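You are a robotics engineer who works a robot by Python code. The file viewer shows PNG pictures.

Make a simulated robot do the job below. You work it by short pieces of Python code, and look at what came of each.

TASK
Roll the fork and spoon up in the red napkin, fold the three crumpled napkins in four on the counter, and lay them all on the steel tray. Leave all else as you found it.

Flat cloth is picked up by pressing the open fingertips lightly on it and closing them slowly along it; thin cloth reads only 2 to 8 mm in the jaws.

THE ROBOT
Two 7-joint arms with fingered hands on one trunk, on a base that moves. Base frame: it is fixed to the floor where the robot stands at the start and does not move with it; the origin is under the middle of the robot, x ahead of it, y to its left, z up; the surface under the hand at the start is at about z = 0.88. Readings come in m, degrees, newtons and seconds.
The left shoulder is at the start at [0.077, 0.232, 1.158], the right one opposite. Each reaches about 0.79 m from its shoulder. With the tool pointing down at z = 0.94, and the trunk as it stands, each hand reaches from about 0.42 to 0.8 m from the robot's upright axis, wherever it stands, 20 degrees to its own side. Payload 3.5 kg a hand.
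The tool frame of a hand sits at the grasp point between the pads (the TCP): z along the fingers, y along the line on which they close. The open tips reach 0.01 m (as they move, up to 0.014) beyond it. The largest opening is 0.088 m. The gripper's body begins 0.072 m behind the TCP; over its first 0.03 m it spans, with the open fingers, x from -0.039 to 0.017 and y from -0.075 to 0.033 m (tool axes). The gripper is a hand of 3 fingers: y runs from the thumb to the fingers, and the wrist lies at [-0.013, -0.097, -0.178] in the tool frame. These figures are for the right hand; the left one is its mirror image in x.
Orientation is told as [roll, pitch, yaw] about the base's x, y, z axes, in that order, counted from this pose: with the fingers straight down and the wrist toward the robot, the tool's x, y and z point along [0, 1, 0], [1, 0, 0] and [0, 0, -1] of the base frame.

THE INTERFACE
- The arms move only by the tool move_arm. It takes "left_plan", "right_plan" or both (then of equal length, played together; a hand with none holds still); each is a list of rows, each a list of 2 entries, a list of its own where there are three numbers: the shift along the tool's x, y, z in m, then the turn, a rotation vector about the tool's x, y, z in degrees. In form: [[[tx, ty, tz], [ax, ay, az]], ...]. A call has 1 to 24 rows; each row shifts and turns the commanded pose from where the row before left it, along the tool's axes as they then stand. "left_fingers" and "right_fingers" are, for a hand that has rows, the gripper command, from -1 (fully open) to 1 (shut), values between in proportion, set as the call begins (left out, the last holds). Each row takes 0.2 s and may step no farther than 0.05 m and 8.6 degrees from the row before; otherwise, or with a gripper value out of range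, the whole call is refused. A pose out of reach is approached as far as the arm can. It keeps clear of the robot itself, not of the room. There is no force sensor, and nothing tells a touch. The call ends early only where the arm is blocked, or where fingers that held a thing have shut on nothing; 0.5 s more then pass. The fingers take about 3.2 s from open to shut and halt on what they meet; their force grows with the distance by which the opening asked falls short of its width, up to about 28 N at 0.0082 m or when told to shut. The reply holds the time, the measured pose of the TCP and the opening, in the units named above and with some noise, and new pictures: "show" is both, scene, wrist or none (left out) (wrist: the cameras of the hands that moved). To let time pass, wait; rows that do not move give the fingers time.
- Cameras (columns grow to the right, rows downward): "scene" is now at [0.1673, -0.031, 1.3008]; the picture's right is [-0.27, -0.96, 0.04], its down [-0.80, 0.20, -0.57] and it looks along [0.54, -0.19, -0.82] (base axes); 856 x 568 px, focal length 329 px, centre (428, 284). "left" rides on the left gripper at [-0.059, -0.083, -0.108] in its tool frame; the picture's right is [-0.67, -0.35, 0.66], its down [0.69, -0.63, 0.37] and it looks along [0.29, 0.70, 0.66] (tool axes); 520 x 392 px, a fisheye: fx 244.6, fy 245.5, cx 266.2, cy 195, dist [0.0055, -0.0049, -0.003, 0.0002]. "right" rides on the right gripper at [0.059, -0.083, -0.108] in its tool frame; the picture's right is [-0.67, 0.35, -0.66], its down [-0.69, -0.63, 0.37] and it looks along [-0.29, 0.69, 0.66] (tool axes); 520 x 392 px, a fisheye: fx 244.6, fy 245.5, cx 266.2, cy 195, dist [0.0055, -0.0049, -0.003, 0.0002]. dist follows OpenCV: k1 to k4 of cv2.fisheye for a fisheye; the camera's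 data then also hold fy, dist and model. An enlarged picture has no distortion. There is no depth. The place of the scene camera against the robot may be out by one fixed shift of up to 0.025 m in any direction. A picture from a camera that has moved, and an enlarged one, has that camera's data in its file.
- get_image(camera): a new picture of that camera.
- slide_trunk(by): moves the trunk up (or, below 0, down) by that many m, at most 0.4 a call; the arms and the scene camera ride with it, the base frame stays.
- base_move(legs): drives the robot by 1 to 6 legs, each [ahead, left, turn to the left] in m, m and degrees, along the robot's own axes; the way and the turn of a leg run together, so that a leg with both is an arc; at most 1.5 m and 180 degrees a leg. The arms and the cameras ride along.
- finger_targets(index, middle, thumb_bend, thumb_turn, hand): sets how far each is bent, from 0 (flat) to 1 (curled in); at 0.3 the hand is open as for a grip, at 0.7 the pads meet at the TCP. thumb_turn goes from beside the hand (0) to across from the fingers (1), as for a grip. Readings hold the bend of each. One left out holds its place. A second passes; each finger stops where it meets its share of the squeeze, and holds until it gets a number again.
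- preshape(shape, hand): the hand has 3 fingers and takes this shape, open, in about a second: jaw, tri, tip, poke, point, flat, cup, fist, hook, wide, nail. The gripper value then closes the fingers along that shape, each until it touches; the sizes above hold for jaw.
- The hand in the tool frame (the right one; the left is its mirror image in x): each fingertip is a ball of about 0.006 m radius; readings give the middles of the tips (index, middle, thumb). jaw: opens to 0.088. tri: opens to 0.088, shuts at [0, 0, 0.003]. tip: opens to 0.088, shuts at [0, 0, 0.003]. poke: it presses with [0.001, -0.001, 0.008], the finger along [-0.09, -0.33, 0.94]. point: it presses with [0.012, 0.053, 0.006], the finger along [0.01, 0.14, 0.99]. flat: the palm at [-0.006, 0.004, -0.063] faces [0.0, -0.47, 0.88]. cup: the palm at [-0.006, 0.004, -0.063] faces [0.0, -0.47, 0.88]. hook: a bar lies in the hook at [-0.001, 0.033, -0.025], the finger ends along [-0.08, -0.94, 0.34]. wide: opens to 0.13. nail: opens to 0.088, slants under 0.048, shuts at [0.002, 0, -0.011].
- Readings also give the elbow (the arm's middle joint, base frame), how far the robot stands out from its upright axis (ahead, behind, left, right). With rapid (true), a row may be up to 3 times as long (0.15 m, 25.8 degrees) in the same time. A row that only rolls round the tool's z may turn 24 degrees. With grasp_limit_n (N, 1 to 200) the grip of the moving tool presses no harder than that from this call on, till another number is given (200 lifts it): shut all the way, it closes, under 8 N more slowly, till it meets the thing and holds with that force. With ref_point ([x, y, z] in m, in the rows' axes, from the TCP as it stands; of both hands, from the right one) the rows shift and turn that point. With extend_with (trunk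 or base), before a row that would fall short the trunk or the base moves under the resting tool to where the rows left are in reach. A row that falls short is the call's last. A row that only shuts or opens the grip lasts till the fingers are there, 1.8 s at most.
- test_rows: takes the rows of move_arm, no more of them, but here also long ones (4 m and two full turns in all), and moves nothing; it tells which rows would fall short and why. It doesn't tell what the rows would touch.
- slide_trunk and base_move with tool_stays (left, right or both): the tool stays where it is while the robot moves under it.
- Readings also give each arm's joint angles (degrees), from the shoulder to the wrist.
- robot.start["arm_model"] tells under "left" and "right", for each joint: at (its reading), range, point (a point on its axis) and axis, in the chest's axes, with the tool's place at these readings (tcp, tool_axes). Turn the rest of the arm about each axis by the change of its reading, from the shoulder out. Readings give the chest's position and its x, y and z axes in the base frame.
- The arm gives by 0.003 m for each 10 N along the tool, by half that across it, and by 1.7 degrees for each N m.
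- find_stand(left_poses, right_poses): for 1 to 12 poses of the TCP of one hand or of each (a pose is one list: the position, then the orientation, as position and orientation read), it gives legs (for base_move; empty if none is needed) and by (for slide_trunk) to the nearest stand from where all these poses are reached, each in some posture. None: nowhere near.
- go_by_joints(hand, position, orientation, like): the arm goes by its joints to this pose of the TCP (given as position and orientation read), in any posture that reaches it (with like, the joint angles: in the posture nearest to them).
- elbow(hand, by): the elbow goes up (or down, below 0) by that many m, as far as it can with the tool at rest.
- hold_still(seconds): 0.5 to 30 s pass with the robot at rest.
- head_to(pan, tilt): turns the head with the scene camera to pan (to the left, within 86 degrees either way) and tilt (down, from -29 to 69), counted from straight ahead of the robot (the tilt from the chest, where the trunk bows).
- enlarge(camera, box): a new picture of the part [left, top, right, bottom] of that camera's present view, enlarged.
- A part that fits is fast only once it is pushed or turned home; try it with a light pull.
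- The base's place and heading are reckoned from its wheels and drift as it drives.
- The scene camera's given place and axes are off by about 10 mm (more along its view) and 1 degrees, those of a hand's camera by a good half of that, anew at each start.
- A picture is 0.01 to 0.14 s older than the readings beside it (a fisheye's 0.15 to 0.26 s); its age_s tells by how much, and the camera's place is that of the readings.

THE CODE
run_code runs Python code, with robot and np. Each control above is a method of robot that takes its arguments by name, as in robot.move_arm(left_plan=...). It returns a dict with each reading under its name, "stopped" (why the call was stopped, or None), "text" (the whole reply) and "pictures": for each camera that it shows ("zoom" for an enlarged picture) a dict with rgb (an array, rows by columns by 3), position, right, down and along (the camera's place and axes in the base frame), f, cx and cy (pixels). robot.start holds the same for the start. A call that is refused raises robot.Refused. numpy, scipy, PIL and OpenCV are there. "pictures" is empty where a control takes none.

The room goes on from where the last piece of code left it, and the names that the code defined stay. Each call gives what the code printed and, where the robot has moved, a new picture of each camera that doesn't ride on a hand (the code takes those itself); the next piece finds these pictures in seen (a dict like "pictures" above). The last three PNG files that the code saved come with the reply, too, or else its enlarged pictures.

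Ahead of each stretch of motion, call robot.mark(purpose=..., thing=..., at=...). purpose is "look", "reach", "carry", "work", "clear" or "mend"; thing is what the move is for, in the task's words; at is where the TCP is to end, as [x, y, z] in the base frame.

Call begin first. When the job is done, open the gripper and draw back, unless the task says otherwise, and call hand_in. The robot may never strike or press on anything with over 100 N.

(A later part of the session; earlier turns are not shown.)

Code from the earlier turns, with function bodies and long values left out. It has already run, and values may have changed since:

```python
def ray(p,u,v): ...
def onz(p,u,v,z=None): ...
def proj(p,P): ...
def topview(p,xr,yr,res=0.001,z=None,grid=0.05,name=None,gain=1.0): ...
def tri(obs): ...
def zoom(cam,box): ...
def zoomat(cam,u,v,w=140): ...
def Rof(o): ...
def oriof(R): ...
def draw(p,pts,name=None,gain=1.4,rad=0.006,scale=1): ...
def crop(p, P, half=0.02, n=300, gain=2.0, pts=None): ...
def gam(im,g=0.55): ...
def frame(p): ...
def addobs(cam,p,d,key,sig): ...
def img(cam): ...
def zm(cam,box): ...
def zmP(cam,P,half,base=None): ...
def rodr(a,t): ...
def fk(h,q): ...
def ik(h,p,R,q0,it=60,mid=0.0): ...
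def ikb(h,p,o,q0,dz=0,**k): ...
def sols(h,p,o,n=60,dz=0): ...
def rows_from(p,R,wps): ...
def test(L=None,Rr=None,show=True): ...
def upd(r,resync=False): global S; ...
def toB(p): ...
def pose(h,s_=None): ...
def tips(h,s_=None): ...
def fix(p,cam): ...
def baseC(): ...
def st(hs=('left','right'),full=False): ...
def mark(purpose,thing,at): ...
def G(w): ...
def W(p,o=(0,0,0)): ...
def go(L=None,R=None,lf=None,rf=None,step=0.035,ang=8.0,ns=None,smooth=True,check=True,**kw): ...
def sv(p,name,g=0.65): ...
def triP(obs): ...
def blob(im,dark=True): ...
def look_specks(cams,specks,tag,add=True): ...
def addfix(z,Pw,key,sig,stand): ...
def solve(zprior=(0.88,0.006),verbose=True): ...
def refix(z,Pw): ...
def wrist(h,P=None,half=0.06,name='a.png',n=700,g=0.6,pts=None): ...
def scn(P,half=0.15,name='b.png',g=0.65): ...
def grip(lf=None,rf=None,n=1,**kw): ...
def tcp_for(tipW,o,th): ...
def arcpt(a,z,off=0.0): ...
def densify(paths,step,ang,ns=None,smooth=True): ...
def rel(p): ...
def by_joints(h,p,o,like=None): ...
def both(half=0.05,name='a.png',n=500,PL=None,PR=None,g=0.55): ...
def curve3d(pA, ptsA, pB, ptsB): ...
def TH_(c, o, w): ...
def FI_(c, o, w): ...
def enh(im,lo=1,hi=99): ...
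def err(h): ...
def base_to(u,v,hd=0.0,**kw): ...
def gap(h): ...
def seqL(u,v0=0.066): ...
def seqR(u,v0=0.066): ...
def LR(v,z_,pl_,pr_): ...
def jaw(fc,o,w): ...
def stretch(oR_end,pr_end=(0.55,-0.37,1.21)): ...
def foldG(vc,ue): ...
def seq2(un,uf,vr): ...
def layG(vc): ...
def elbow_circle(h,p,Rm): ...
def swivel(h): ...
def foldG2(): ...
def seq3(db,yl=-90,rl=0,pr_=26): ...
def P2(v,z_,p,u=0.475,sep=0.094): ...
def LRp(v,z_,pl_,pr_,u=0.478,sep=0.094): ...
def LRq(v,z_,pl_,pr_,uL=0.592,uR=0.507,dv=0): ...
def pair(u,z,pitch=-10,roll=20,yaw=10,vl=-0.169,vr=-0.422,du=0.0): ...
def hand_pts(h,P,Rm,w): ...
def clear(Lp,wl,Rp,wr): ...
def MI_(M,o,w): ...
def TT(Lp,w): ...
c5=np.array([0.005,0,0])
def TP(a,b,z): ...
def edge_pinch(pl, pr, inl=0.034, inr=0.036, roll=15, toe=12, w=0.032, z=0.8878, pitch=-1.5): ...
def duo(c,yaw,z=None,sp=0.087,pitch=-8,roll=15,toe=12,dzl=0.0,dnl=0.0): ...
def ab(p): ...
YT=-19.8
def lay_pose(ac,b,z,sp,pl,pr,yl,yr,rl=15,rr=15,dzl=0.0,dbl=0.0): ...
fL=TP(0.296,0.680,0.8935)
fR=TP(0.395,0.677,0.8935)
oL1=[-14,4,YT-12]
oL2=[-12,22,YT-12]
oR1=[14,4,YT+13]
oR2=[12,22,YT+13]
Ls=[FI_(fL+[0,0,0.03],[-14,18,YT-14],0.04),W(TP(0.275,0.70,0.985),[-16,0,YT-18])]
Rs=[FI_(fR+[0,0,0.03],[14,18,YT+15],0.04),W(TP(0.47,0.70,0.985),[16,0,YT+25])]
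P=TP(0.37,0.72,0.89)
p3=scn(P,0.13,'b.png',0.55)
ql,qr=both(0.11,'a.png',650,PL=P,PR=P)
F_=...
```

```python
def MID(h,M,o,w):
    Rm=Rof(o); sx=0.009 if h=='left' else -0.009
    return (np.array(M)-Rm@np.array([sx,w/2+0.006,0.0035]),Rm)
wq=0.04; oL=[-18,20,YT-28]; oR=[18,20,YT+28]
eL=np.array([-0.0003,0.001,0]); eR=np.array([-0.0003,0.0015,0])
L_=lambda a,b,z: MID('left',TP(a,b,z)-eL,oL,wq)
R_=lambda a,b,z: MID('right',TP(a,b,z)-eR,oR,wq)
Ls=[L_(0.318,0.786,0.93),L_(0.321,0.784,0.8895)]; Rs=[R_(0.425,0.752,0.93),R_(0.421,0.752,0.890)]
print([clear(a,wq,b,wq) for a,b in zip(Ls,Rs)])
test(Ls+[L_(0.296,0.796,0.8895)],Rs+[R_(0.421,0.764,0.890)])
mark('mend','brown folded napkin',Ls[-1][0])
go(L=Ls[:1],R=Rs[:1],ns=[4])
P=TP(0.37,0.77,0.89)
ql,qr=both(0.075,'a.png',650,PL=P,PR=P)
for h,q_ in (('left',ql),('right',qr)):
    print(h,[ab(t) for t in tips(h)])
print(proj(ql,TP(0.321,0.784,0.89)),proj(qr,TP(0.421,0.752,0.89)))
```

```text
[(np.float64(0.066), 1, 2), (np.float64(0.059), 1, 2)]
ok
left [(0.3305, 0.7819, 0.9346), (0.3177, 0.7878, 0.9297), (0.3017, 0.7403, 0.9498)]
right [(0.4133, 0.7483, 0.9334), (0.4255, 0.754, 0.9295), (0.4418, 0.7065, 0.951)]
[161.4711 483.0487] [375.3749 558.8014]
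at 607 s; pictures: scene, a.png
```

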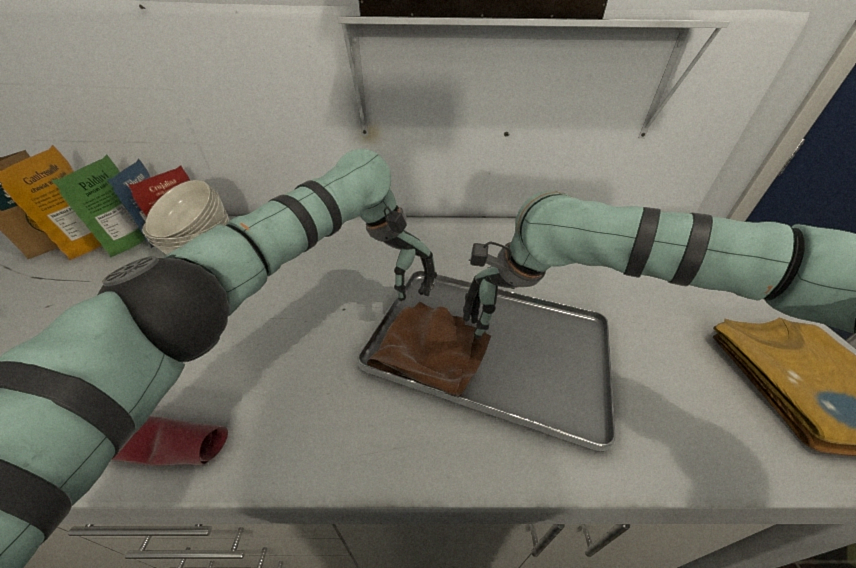

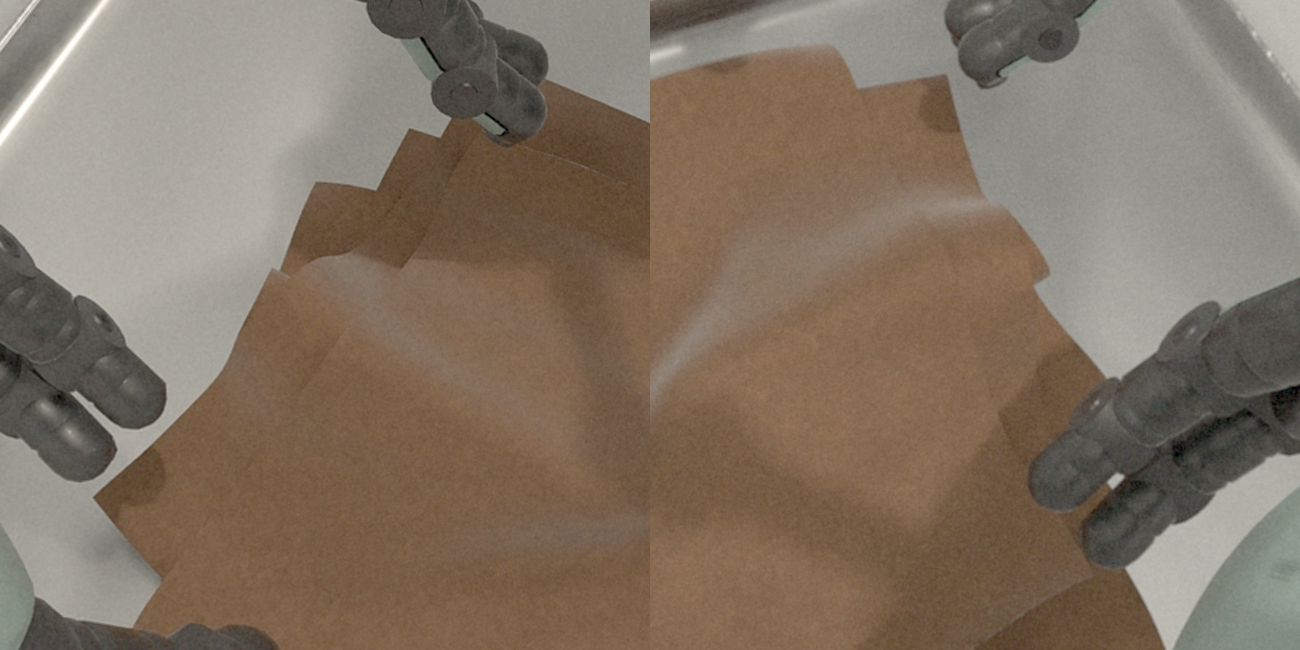

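```python
p_,res=tri([(ql,93,497),(qr,947-650,75)]); print('inner fold',ab(p_),res)
p2_,res=tri([(ql,160,578),(qr,857-650,90)]); print('junction',ab(p2_),res)
print('c1',ab(onz(ql,316,182,0.887)),'c2',ab(onz(ql,408,129,0.887)),'c3',ab(onz(qr,1092-650,578,0.895)))
a0,b0=ab(p_)[:2]
la,lb=a0+0.009,b0-0.008
print(la,lb)
Ls=[L_(la,lb,0.8895)]; Rs=[R_(0.420,0.752,0.890)]
go(L=Ls,R=Rs,ns=[4])
print(err('left'),err('right'),[ab(t) for t in tips('left')],[ab(t) for t in tips('right')])
go(L=[L_(la-0.026,lb+0.010,0.8895)],R=[R_(0.420,0.764,0.890)],ns=[6])
ql,qr=both(0.085,'a.png',650,PL=P,PR=P)
p3=scn(TP(0.37,0.73,0.89),0.13,'b.png',0.55)
```

```text
inner fold (0.3117, 0.7931, 0.8994) [0.001 0.001]
junction (0.3044, 0.7728, 0.8942) [0.0008 0.0008]
c1 (0.4028, 0.7913, 0.887) c2 (0.4264, 0.7778, 0.887) c3 (0.4313, 0.7607, 0.895)
0.3207 0.7851
[0.0007 0.0011 0.0003] [-0.0002  0.0004  0.0007] [(0.3332, 0.7808, 0.8949), (0.32, 0.7855, 0.8918), (0.3044, 0.7392, 0.91)] [(0.4086, 0.7475, 0.8951), (0.4219, 0.751, 0.892), (0.4371, 0.7057, 0.9125)]
at 610 s; pictures: scene, a.png, b.png
```

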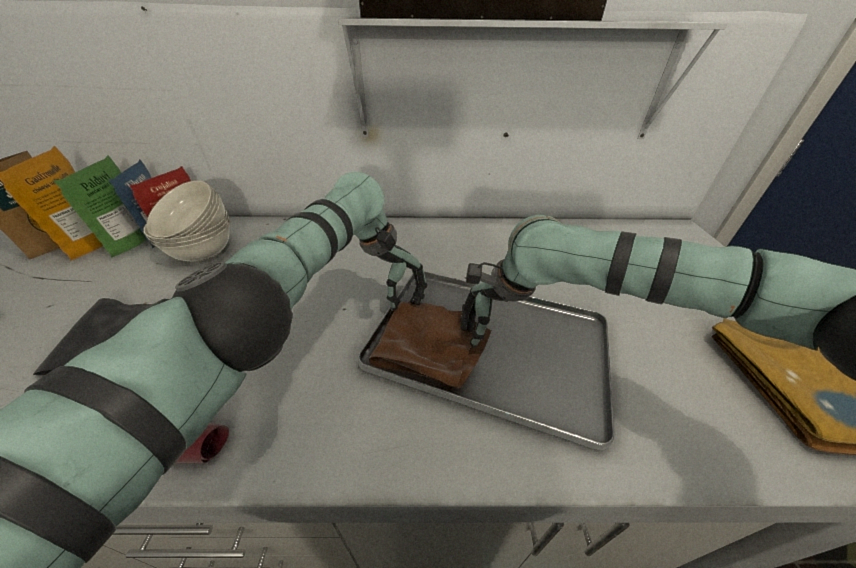

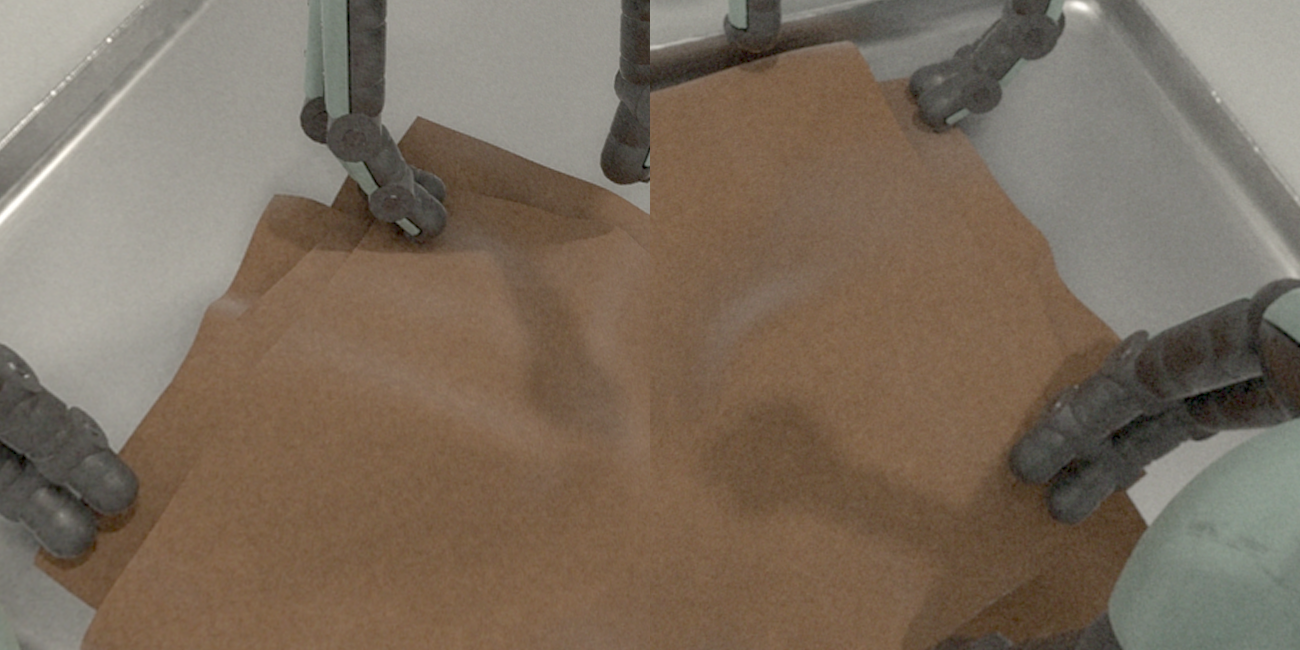

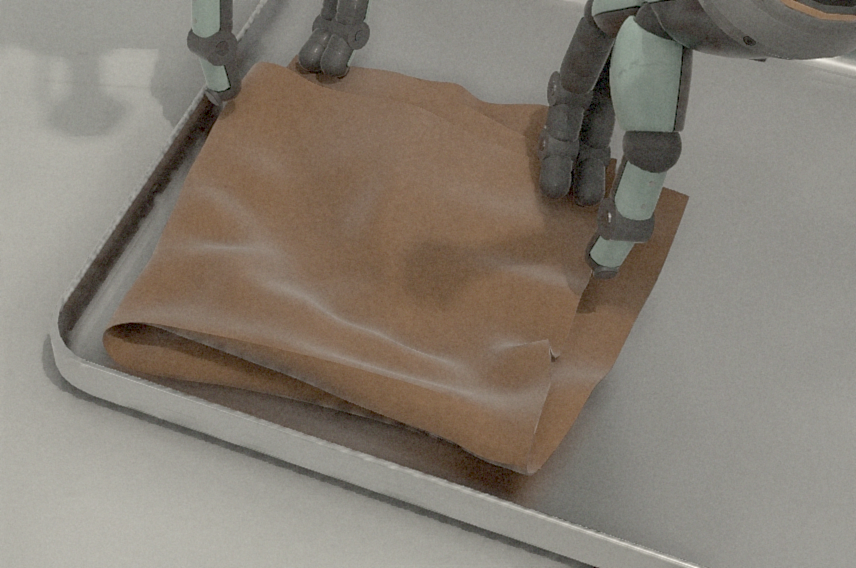

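```python
c1=ab(onz(ql,273,195,0.8865)); print('c1',c1,'junction',ab(onz(ql,331,207,0.887)),'c4',ab(onz(ql,418,117,0.888)),'far edge',ab(onz(ql,240,275,0.887)))
ra,rb=c1[0]-0.008,c1[1]-0.006
Rs=[R_(0.414,0.775,0.910),R_(ra+0.002,rb+0.002,0.906),R_(ra,rb,0.8885)]
Lnow=L_(la-0.026,lb+0.010,0.8895)
print([clear(Lnow,wq,b,wq) for b in Rs])
go(R=Rs,ns=[2,2,3],smooth=False)
print([ab(t) for t in tips('right')],err('right'))
ql0,qr0=both(0.06,'c.png',600,PL=TP(0.39,0.79,0.89),PR=TP(0.39,0.79,0.89))
go(R=[R_(ra+0.03,rb-0.002,0.8885)],ns=[6])
ql,qr=both(0.095,'a.png',650,PL=P,PR=P)
p3=scn(TP(0.37,0.73,0.89),0.13,'b.png',0.55)
```

```text
c1 (0.4043, 0.8057, 0.8865) junction (0.4078, 0.7878, 0.887) c4 (0.4523, 0.7795, 0.888) far edge (0.3748, 0.7993, 0.887)
[(np.float64(0.0776), 2, 2), (np.float64(0.0584), 2, 1), (np.float64(0.0558), 2, 2)]
[(0.3846, 0.7959, 0.8943), (0.3976, 0.8, 0.8905), (0.4131, 0.7542, 0.9117)] [0.0006 0.0005 0.0014]
at 613 s; pictures: scene, c.png, a.png, b.png
```

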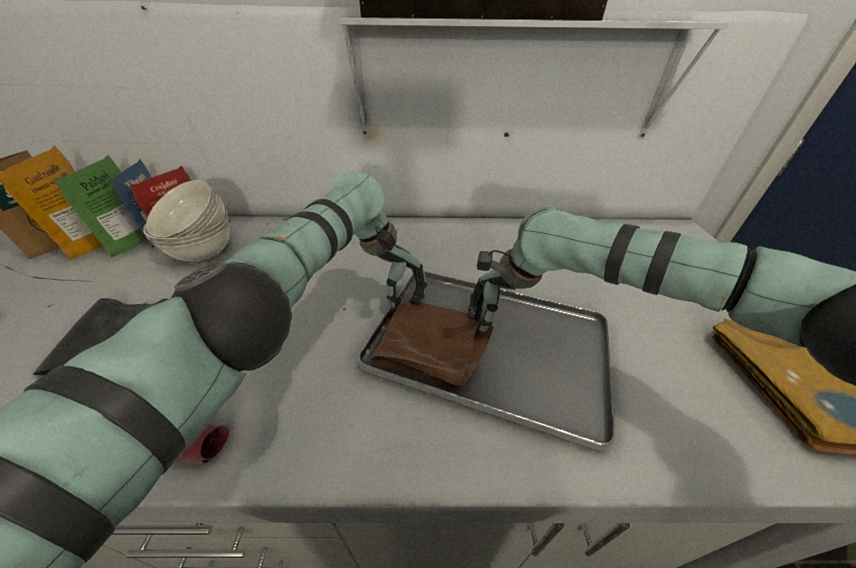

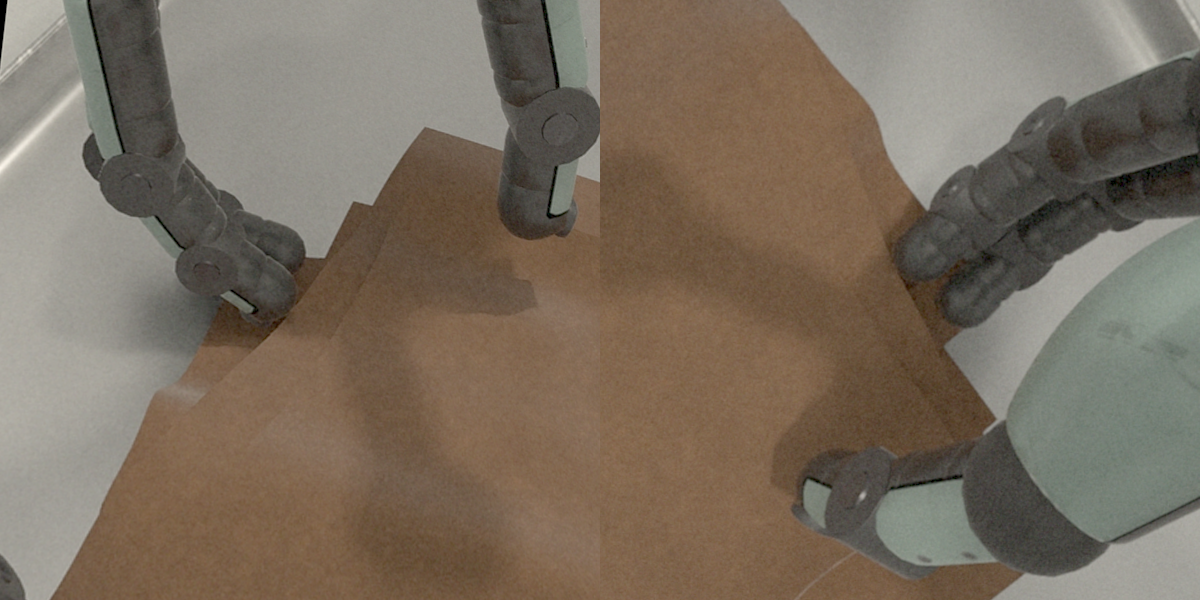

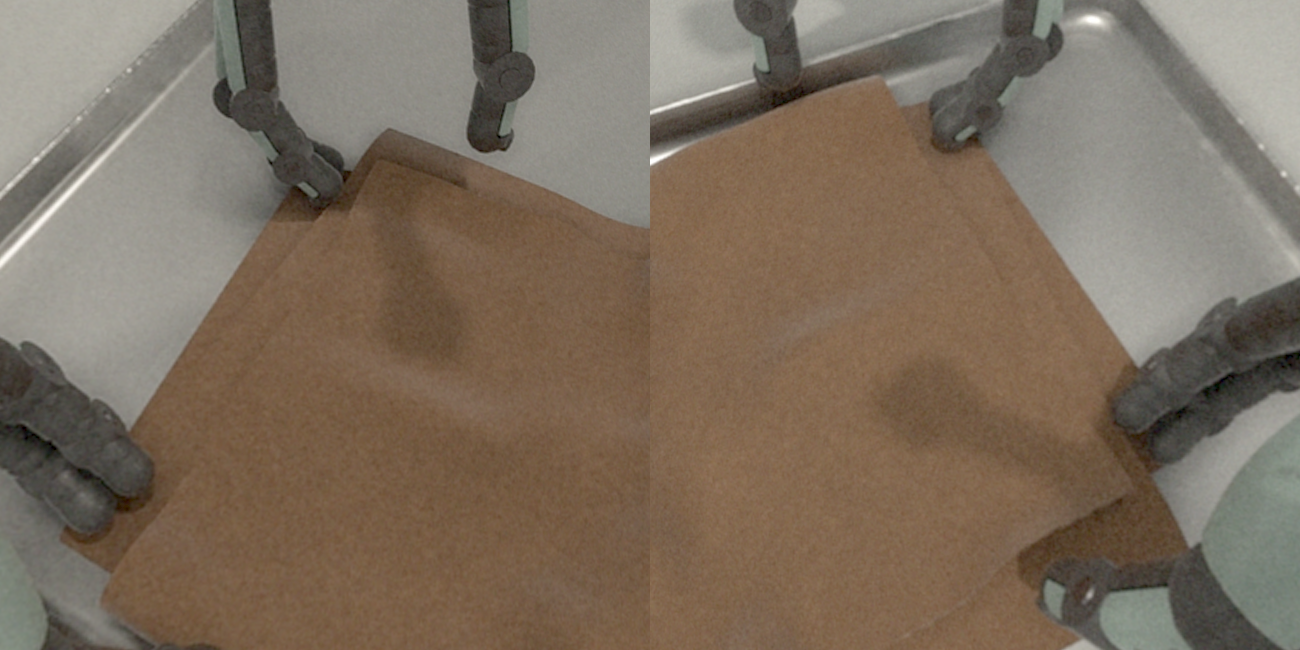

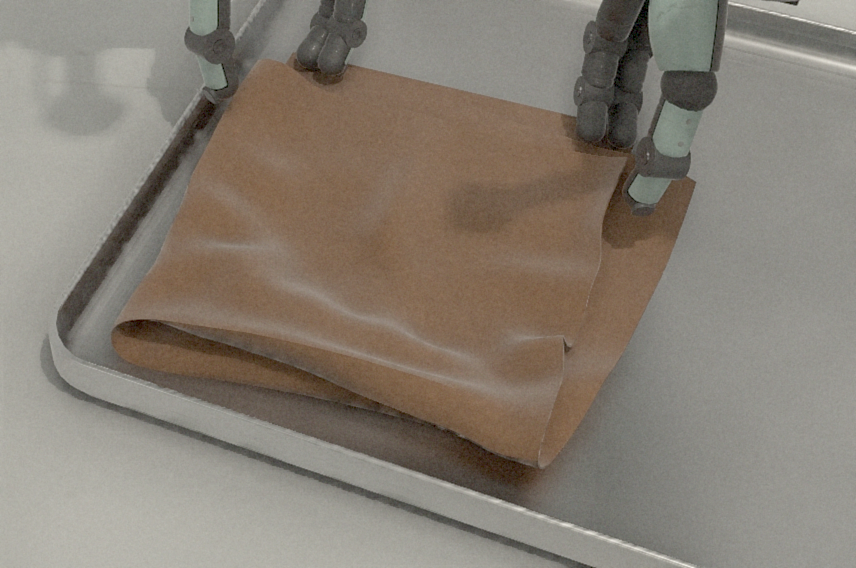

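```python
mark('clear','brown folded napkin',[0.62,-0.65,1.0])
Ls=[L_(la-0.026,lb+0.010,0.92),W([0.63,-0.53,1.0],[-14,5,-22])]
Rs=[R_(ra+0.03,rb-0.002,0.92),W([0.62,-0.74,1.0],[14,5,18])]
go(L=Ls,R=Rs,ns=[2,4])
pB=scn(TP(0.40,0.74,0.89),0.17,'c.png',0.55)
mark('reach','grey folded napkin',[0.50,-0.12,1.0])
r=base_to(-0.14,0.03)
st(['left','right'],True)
P=np.array([0.55,-0.03,0.885])
p3=scn(P,0.15,'b.png',0.4)
ql,qr=both(0.11,'a.png',650,PL=P,PR=P,g=0.4)
```

```text
left [0.497  0.0794 0.9984] [-14.    5.  -22.2] w 0.0408 err [0. 0. 0.] bend [0.52, 0.52, 0.51, 1.0] q [86.7, 40.9, -57.8, 73.7, 100.1, -77.4, 54.6] el [0.23 0.36 1.13]
right [ 0.4868 -0.1298  1.0003] [14.   5.  17.9] w 0.0408 err [0. 0. 0.] bend [0.52, 0.51, 0.5, 1.0] q [88.1, 58.7, -67.9, 82.4, 108.4, -68.3, 49.3] el [ 0.19 -0.38  1.17]
t 619.3 base (array([-0.1355,  0.0288]), -0.29999999999999893) chestz 1.1384
at 619 s; pictures: scene, c.png, b.png, a.png
```

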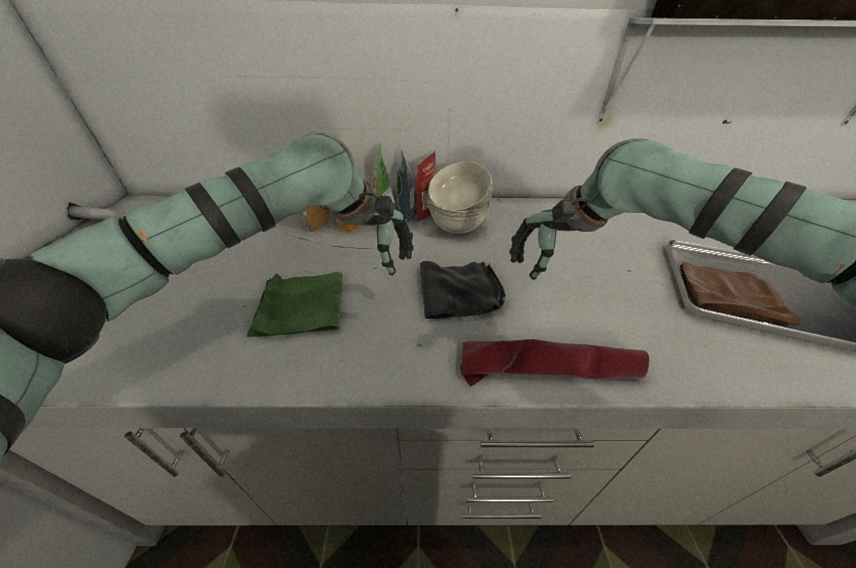

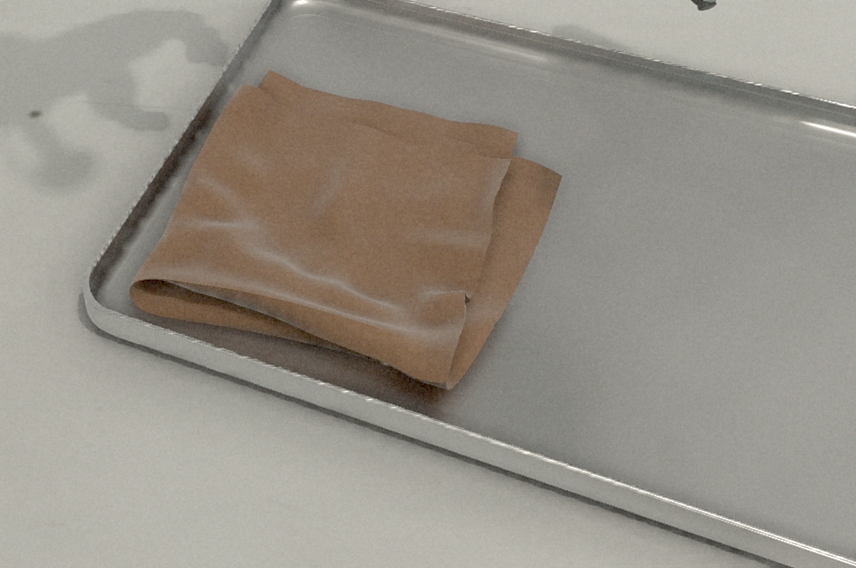

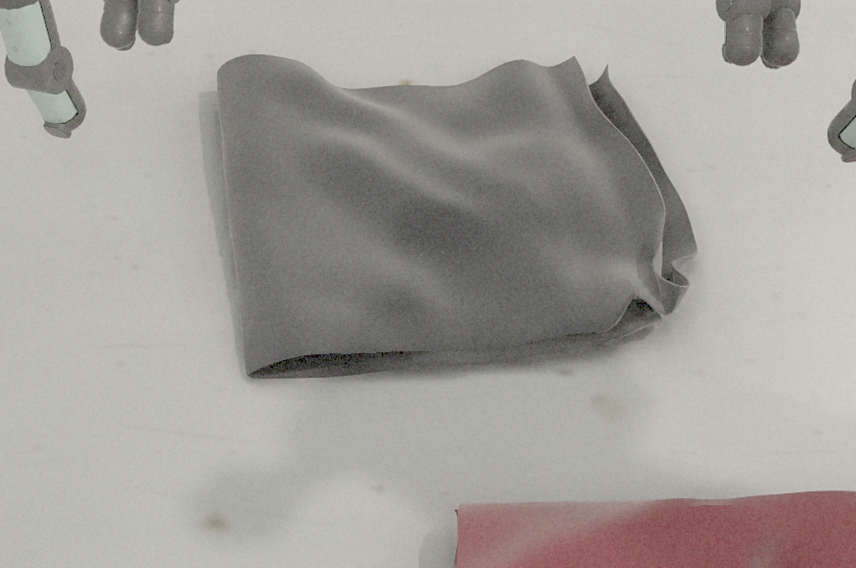

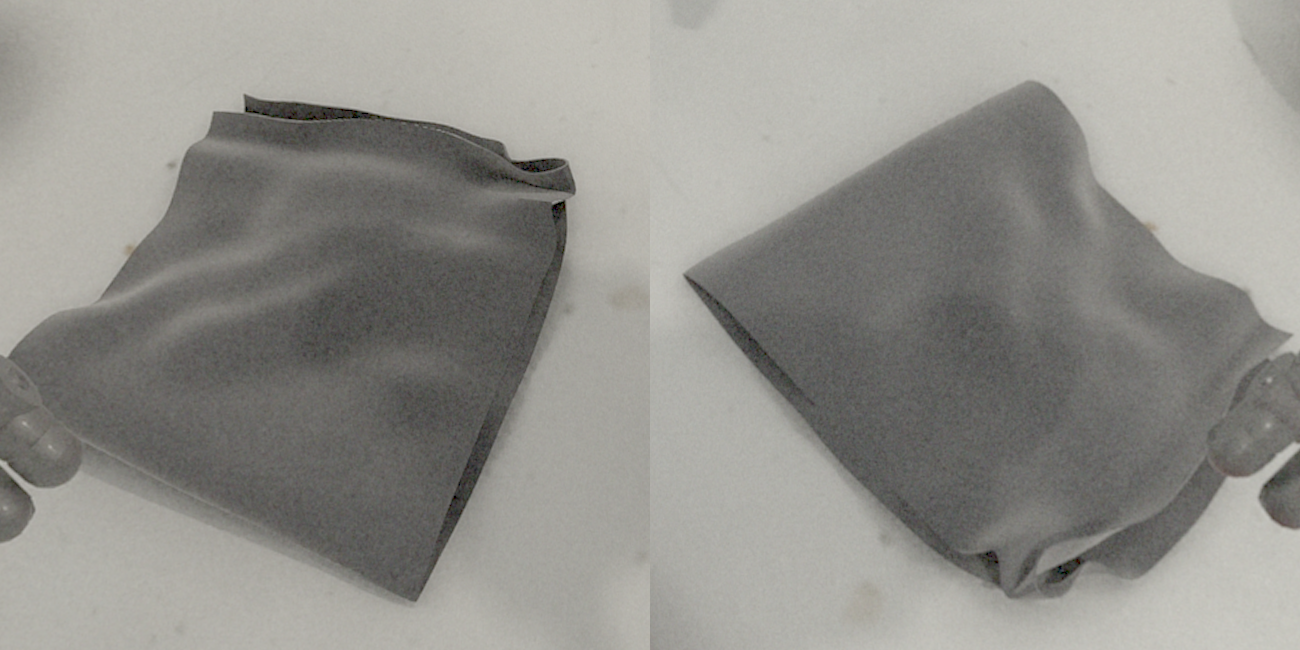

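```python
print('NL',tri([(ql,416,600),(qr,684-650,277)]),onz(p3,249,377,0.887))
print('NR top',tri([(ql,575,193),(qr,1012-650,597)]),tri([(p3,662,316),(ql,575,193),(qr,1012-650,597)]))
print('FR',tri([(ql,213,112),(qr,1293-650,336)]))
print('near edge bottom',[onz(ql,x,y,0.885) for x,y in ((470,490),(530,365),(560,270),(566,215))])
print('near edge R',[onz(qr,x-650,y,0.885) for x,y in ((760,368),(850,470),(930,545),(1000,588))])
p=img('scene')
pe=scn([0.33,0.08,0.881],0.16,'b.png',0.6)
ql2,qr2=both(0.12,'a.png',650,PL=[0.34,0.08,0.881],PR=[0.34,0.0,0.881],g=0.6)
print('wall',onz(p,128,195,0.881),onz(p,10,300,0.881))
```

```text
NL (array([0.4777, 0.0333, 0.8821]), array([0., 0.])) [0.4779 0.0349 0.887 ]
NR top (array([ 0.4978, -0.1084,  0.8938]), array([0.001, 0.001])) (array([ 0.4975, -0.1061,  0.8966]), array([0.0028, 0.0015, 0.0025]))
FR (array([ 0.6497, -0.0954,  0.8903]), array([0.0004, 0.0004]))
near edge bottom [array([ 0.4793, -0.0011,  0.885 ]), array([ 0.4827, -0.0461,  0.885 ]), array([ 0.4902, -0.0829,  0.885 ]), array([ 0.4984, -0.105 ,  0.885 ])]
near edge R [array([ 0.4802, -0.0087,  0.885 ]), array([ 0.4849, -0.0512,  0.885 ]), array([ 0.4916, -0.0826,  0.885 ]), array([ 0.5011, -0.1041,  0.885 ])]
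wall [0.9919 0.9483 0.881 ] [0.5217 0.8469 0.881 ]
at 619 s; pictures: b.png, a.png
```

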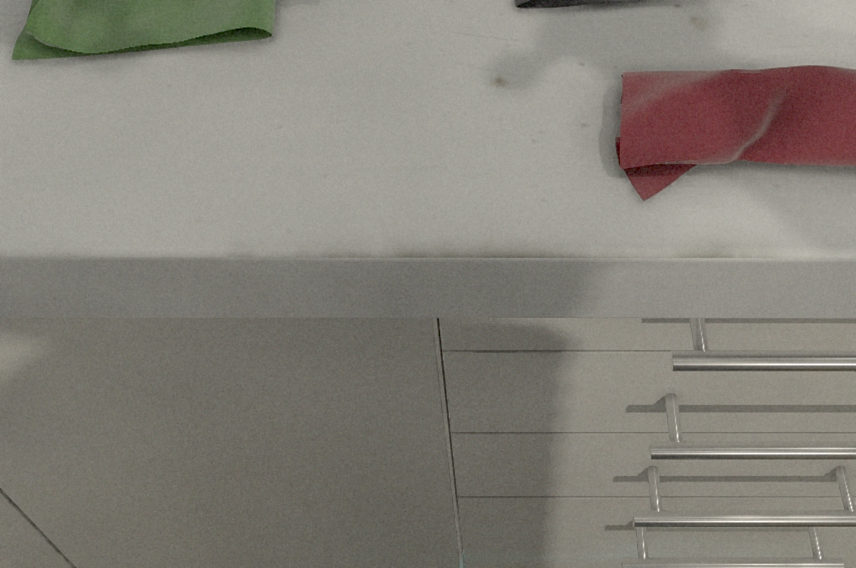

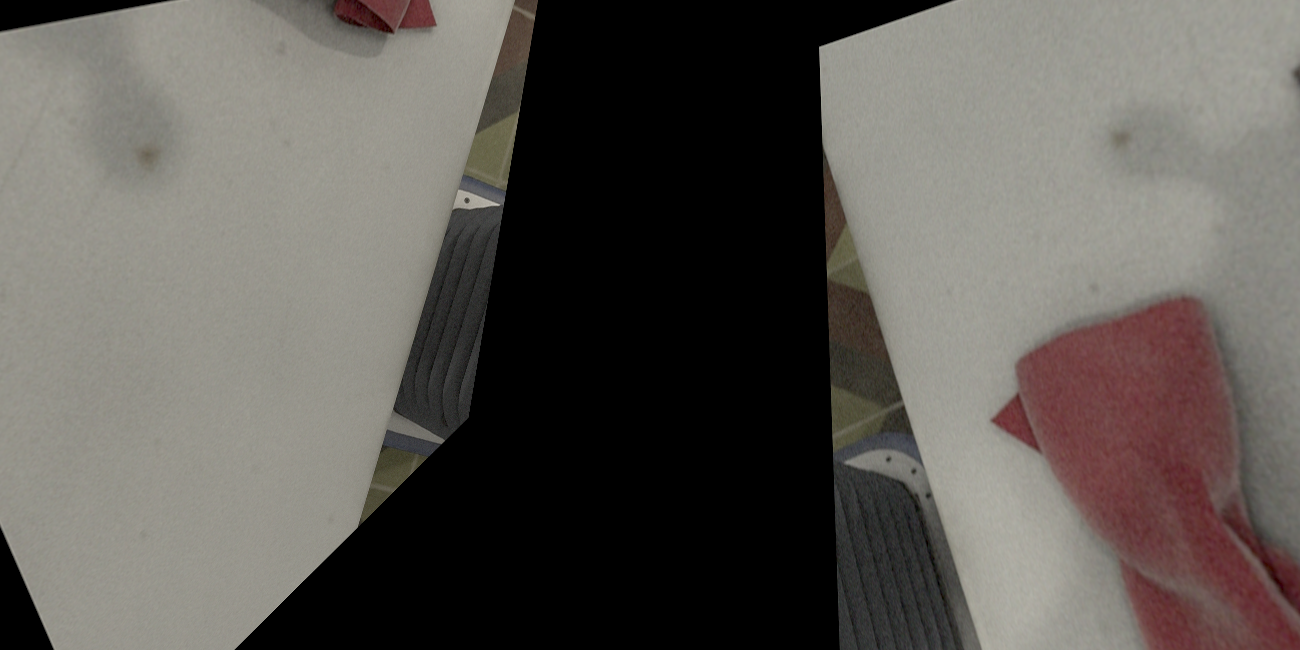

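```python
print('edge L',[onz(ql2,x,y,0.881) for x,y in ((515,2),(460,188),(400,385),(359,524))])
print('edge R',[onz(qr2,x-650,y,0.881) for x,y in ((824,150),(890,360),(978,640))])
print('edge S',[onz(pe,x,y,0.881) for x,y in ((20,257),(428,258),(840,259))])
print('roll end',[onz(qr2,x-650,y,0.89) for x,y in ((1185,297),(1017,365))],onz(ql2,393,33,0.89))
print('green',[onz(pe,x,y,0.886) for x,y in ((272,37),(14,58))])
print('face bottom', onz(pe,428,317,0.84))
```

```text
edge L [array([ 0.3049, -0.0592,  0.881 ]), array([0.3039, 0.0146, 0.881 ]), array([0.3036, 0.0939, 0.881 ]), array([0.3028, 0.1502, 0.881 ])]
edge R [array([0.3027, 0.1087, 0.881 ]), array([0.3041, 0.0023, 0.881 ]), array([ 0.3053, -0.102 ,  0.881 ])]
edge S [array([0.3032, 0.2867, 0.881 ]), array([0.3051, 0.0781, 0.881 ]), array([ 0.3071, -0.1339,  0.881 ])]
roll end [array([ 0.4111, -0.028 ,  0.89  ]), array([ 0.3513, -0.0249,  0.89  ])] [ 0.3506 -0.0247  0.89  ]
green [array([0.4509, 0.1887, 0.886 ]), array([0.4313, 0.3428, 0.886 ])]
face bottom [0.2945 0.0796 0.84  ]
at 619 s; pictures: none, as the robot has not moved
```

```python
wq=0.03
def slide_pair(mL,mR,pitch=5,roll=12,toe=18,z=0.8875,w=0.03):
    mL=np.array([mL[0],mL[1],z]); mR=np.array([mR[0],mR[1],z])
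    e=(mR-mL)/np.linalg.norm(mR-mL); y=np.degrees(np.arctan2(e[0],-e[1]))
    return MID('left',mL,[-roll,pitch,y-toe],w),MID('right',mR,[roll,pitch,y+toe],w)
gL=np.array([0.508,0.021]); gR=np.array([0.520,-0.083])
print(np.linalg.norm(gL-gR))
hov=slide_pair(gL,gR,z=0.92); dn=slide_pair(gL,gR)
way=[slide_pair(gL+[-0.032,0.058],gR+[-0.034,0.058]),slide_pair(gL+[-0.060,0.103],gR+[-0.064,0.103]),slide_pair(gL+[-0.095,0.120],gR+[-0.102,0.120]),slide_pair([0.310,0.1445],[0.311,0.040])]
allp=[hov,dn]+way+[slide_pair([0.310,0.1445],[0.311,0.040],pitch=-35)]
print([clear(a,wq,b,wq) for a,b in allp])
test([a for a,b in allp],[b for a,b in allp])
```

```text
0.10469001862641922
[(np.float64(0.0328), 18, 18), (np.float64(0.0328), 18, 18), (np.float64(0.0326), 18, 18), (np.float64(0.0324), 18, 18), (np.float64(0.0322), 18, 18), (np.float64(0.0326), 18, 18), (np.float64(0.0659), 0, 0)]
ok
at 619 s; pictures: scene
```

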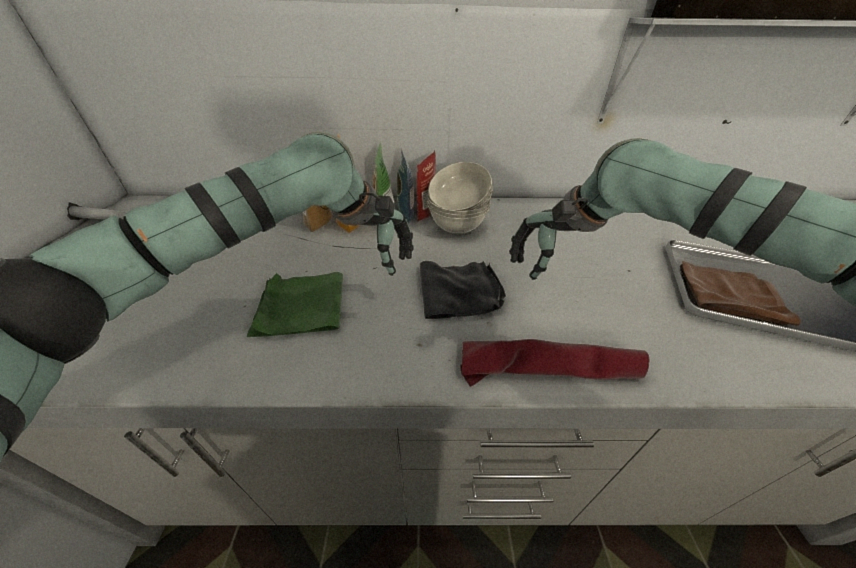

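```python
mark('reach','grey folded napkin',dn[1][0])
go(L=[hov[0],dn[0]],R=[hov[1],dn[1]],lf=G(wq),rf=G(wq),ns=[4,3])
print(tips('left'),tips('right'),err('left'),err('right'))
mark('carry','grey folded napkin',way[-1][1][0])
go(L=[w_[0] for w_ in way[:3]],R=[w_[1] for w_ in way[:3]],ns=[4,3,2])
print(tips('left'),tips('right'))
P=np.array([0.45,0.09,0.885])
p3=scn(P,0.17,'b.png',0.45)
ql,qr=both(0.09,'a.png',650,PL=P,PR=P,g=0.4)
```

```text
[[0.5043 0.0083 0.8909]
 [0.5072 0.0216 0.8884]
 [0.4638 0.0211 0.8944]] [[ 0.513  -0.0699  0.8919]
 [ 0.5191 -0.0831  0.8883]
 [ 0.4787 -0.0919  0.8947]] [-0.0003  0.0005  0.0006] [-0.0005  0.001   0.0006]
[[0.4078 0.1295 0.8918]
 [0.4126 0.143  0.8893]
 [0.3682 0.145  0.895 ]] [[0.4117 0.0509 0.8921]
 [0.4178 0.038  0.8897]
 [0.3759 0.0313 0.8947]]
at 624 s; pictures: scene, b.png, a.png
```

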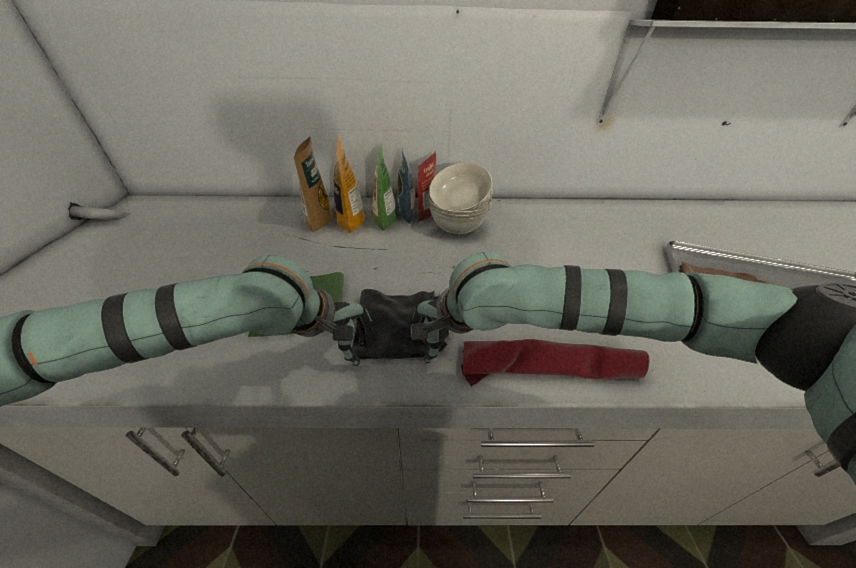

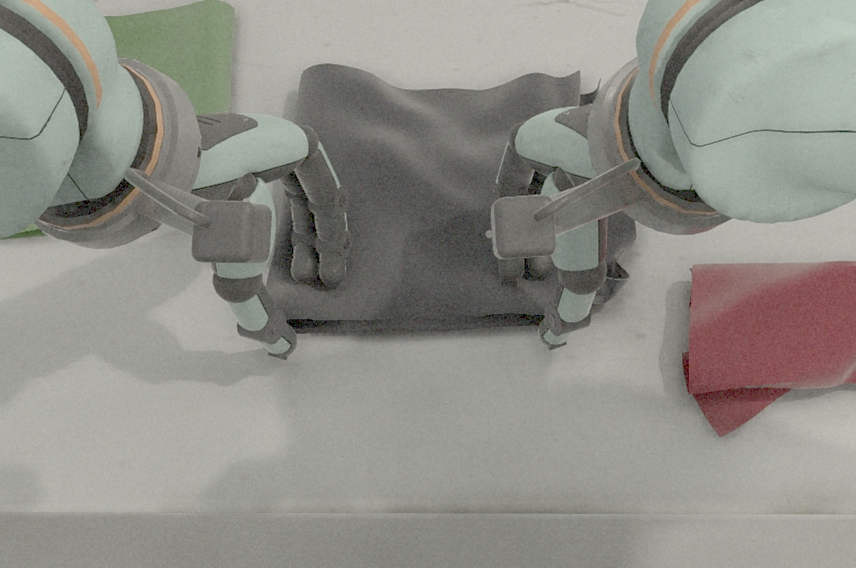

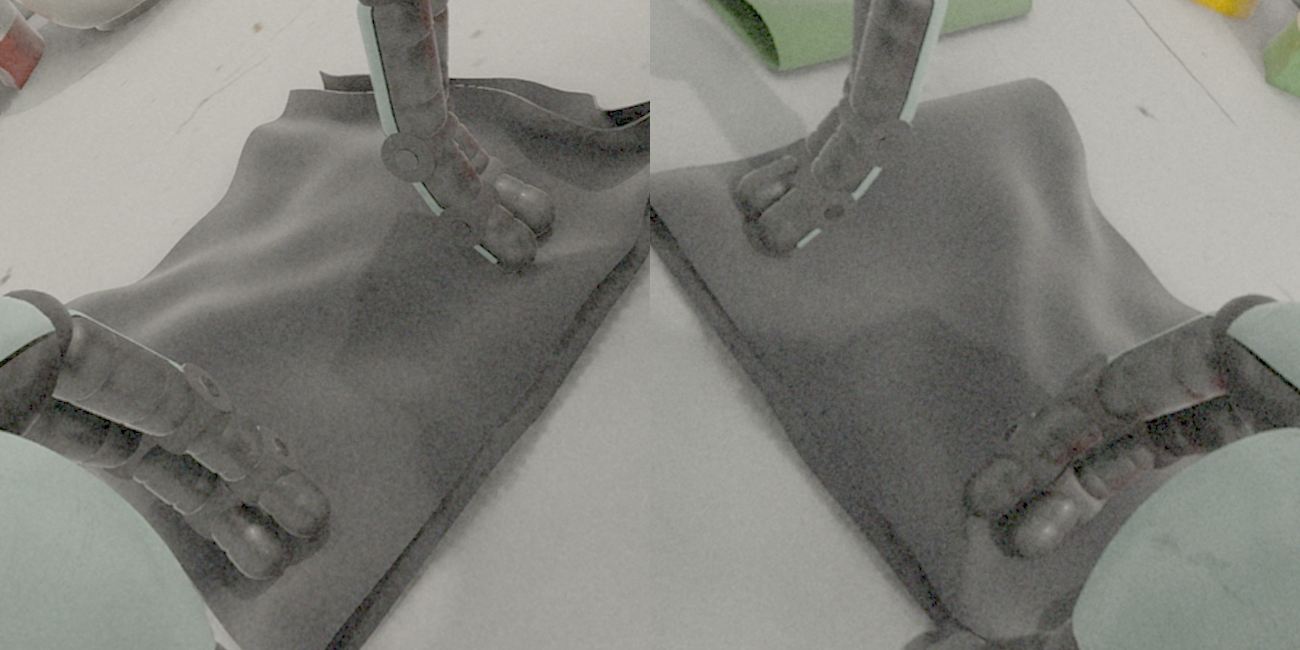

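```python
mL=np.array([0.311,0.1445]); mR=np.array([0.312,0.040])
e0=slide_pair(mL,mR)
go(L=[e0[0]],R=[e0[1]],ns=[5])
st(['left','right'],True); print(tips('left'),tips('right'))
P=np.array([0.30,0.092,0.885])
p3=scn(P,0.11,'b.png',0.45)
ql,qr=both(0.06,'a.png',650,PL=[0.295,0.115,0.885],PR=[0.295,0.065,0.885],g=0.4)
```

```text
left [0.2879 0.1449 0.8957] [-11.9   5.1 -17.3] w 0.0296 err [-1.2  2.   1.1] bend [0.56, 0.56, 0.56, 1.0] q [66.3, 66.6, -65.2, 131.6, 72.5, -74.4, 94.0] el [0.14 0.49 1.1 ]
right [0.29   0.0417 0.8952] [11.8  4.9 18.5] w 0.0316 err [-0.1  0.6  0.6] bend [0.57, 0.56, 0.55, 1.0] q [84.9, 43.4, -80.0, 120.7, 71.0, -79.5, 112.2] el [ 0.22 -0.32  1.12]
t 625.7 base (array([-0.1355,  0.0288]), -0.29999999999999893) chestz 1.1389
[[0.3051 0.1338 0.8914]
 [0.3104 0.1469 0.8895]
 [0.2661 0.1507 0.8949]] [[0.3068 0.0533 0.8919]
 [0.3124 0.0402 0.8895]
 [0.2702 0.0351 0.8947]]
at 626 s; pictures: scene, b.png, a.png
```

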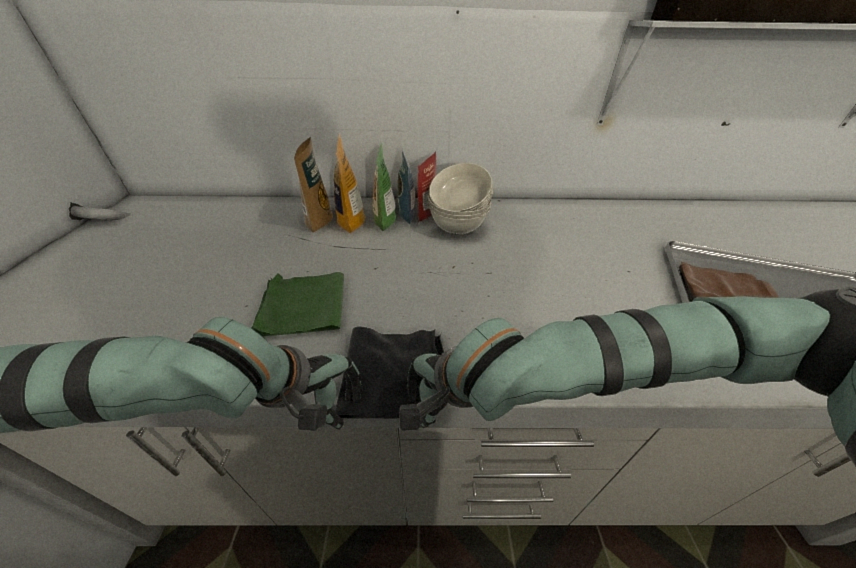

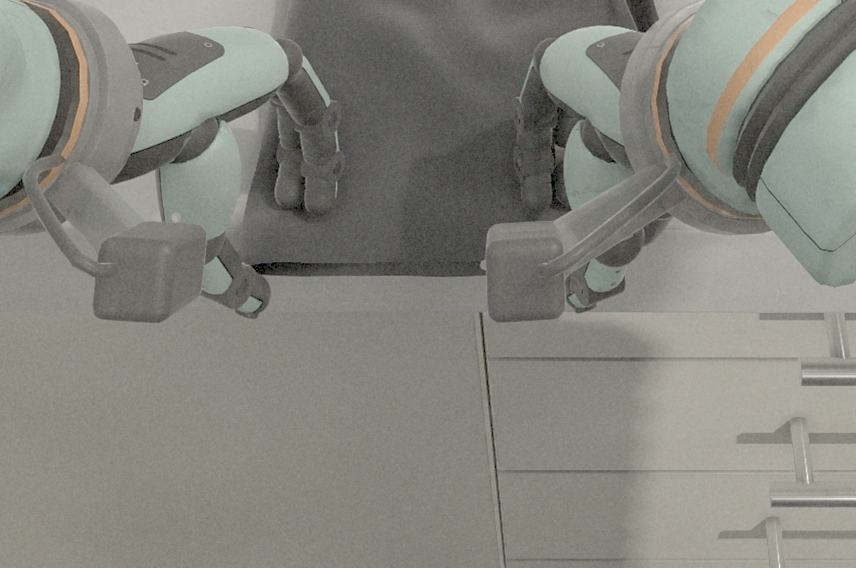

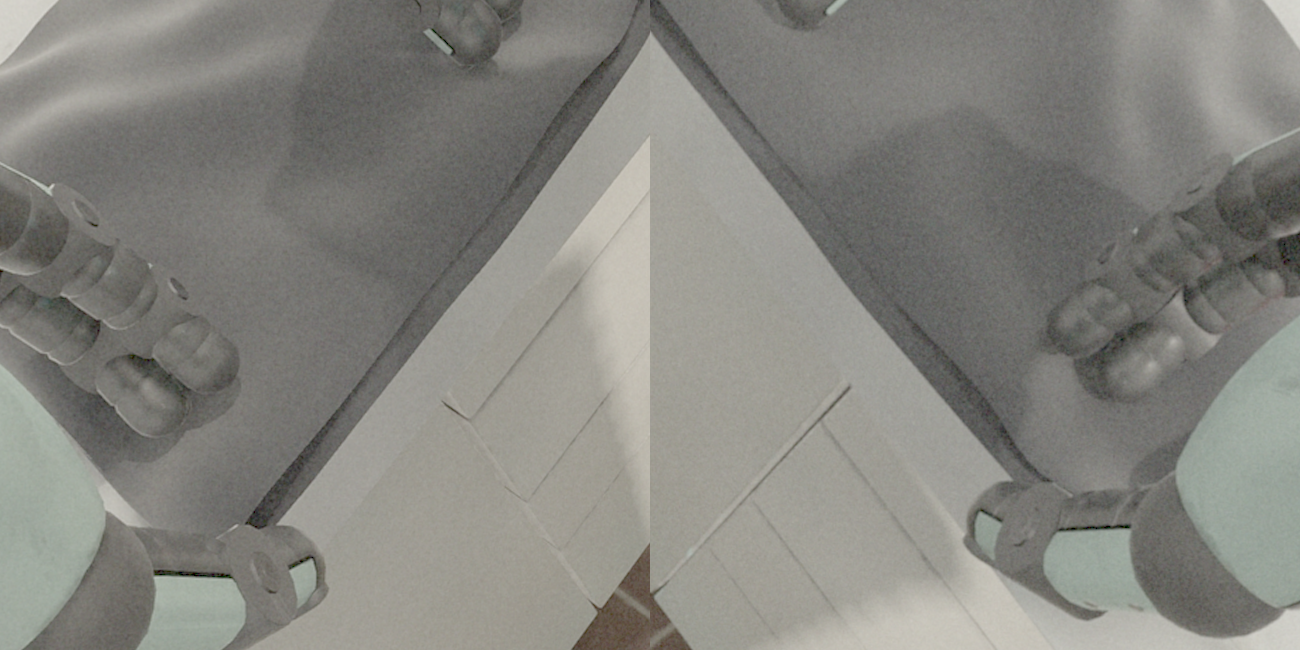

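```python
print(curve3d(p3,[(280,275),(350,276),(420,276),(475,275)],ql,[(240,565),(275,522),(400,367),(500,248),(640,45)]))
print(curve3d(p3,[(350,276),(420,276),(475,275)],qr,[(x-650,y) for x,y in ((650,35),(800,225),(900,345),(1015,478))]))
print([onz(ql,x,y,0.881) for x,y in ((275,522),(400,367),(500,248))])
print(ql['position'],p3['position'])
```

```text
[[ 0.2245  0.1175  0.9927  0.0046]
 [ 0.2359  0.1026  0.9714  0.0044]
 [-0.283  -0.0528  1.9583  0.004 ]
 [-0.1397  0.0007  1.6852  0.0018]]
[[0.42   0.1695 0.629  0.    ]
 [0.3938 0.1225 0.6793 0.    ]
 [0.3834 0.0914 0.7006 0.0002]]
[array([0.2797, 0.1479, 0.881 ]), array([0.2795, 0.1129, 0.881 ]), array([0.2787, 0.0844, 0.881 ])]
[0.21   0.1312 1.0152] [0.0506 0.0337 1.3257]
at 626 s; pictures: none, as the robot has not moved
```

```python
e1=slide_pair(mL,mR,pitch=-32,z=0.888,toe=14)
e2=slide_pair(mL+[-0.001,0],mR+[-0.001,0],pitch=-18,z=0.8885,toe=12,w=0.004)
mark('reach','grey folded napkin',e2[1][0])
go(L=[e1[0]],R=[e1[1]],ns=[5])
print(tips('left'),tips('right'))
ql,qr=both(0.05,'c.png',600,g=0.4)
go(L=[e2[0]],R=[e2[1]],lf=1,rf=1,ns=[6],smooth=False,grasp_limit_n=10)
grip(lf=1,rf=1)
print(gap('left'),gap('right'))
mark('carry','grey folded napkin',TP(0.50,0.675,0.90))
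Lg,Rg=e2[0][0],e2[1][0]
print(Lg,Rg)
oL=[-12,-15,-12]; oR=[12,-15,12]
go(L=[W(Lg+[0.008,0,0.045],oL)],R=[W(Rg+[0.008,0,0.045],oR)],ns=[4])
print(gap('left'),gap('right'))
P=(pose('left')[0]+pose('right')[0])/2
p3=scn(P,0.11,'b.png',0.45)
ql,qr=both(0.075,'a.png',650,PL=P,PR=P,g=0.35)
```

```text
[[0.3051 0.1327 0.8903]
 [0.3103 0.146  0.8894]
 [0.2713 0.1453 0.8675]] [[0.3054 0.0535 0.8909]
 [0.3141 0.0393 0.8886]
 [0.274  0.0393 0.8689]]
[12.7 18. ] [13.1 23.6]
[0.2993 0.1384 0.8911] [0.3002 0.0459 0.8911]
[12.4 17.1] [13.2 22.4]
at 631 s; pictures: scene, c.png, b.png, a.png
```

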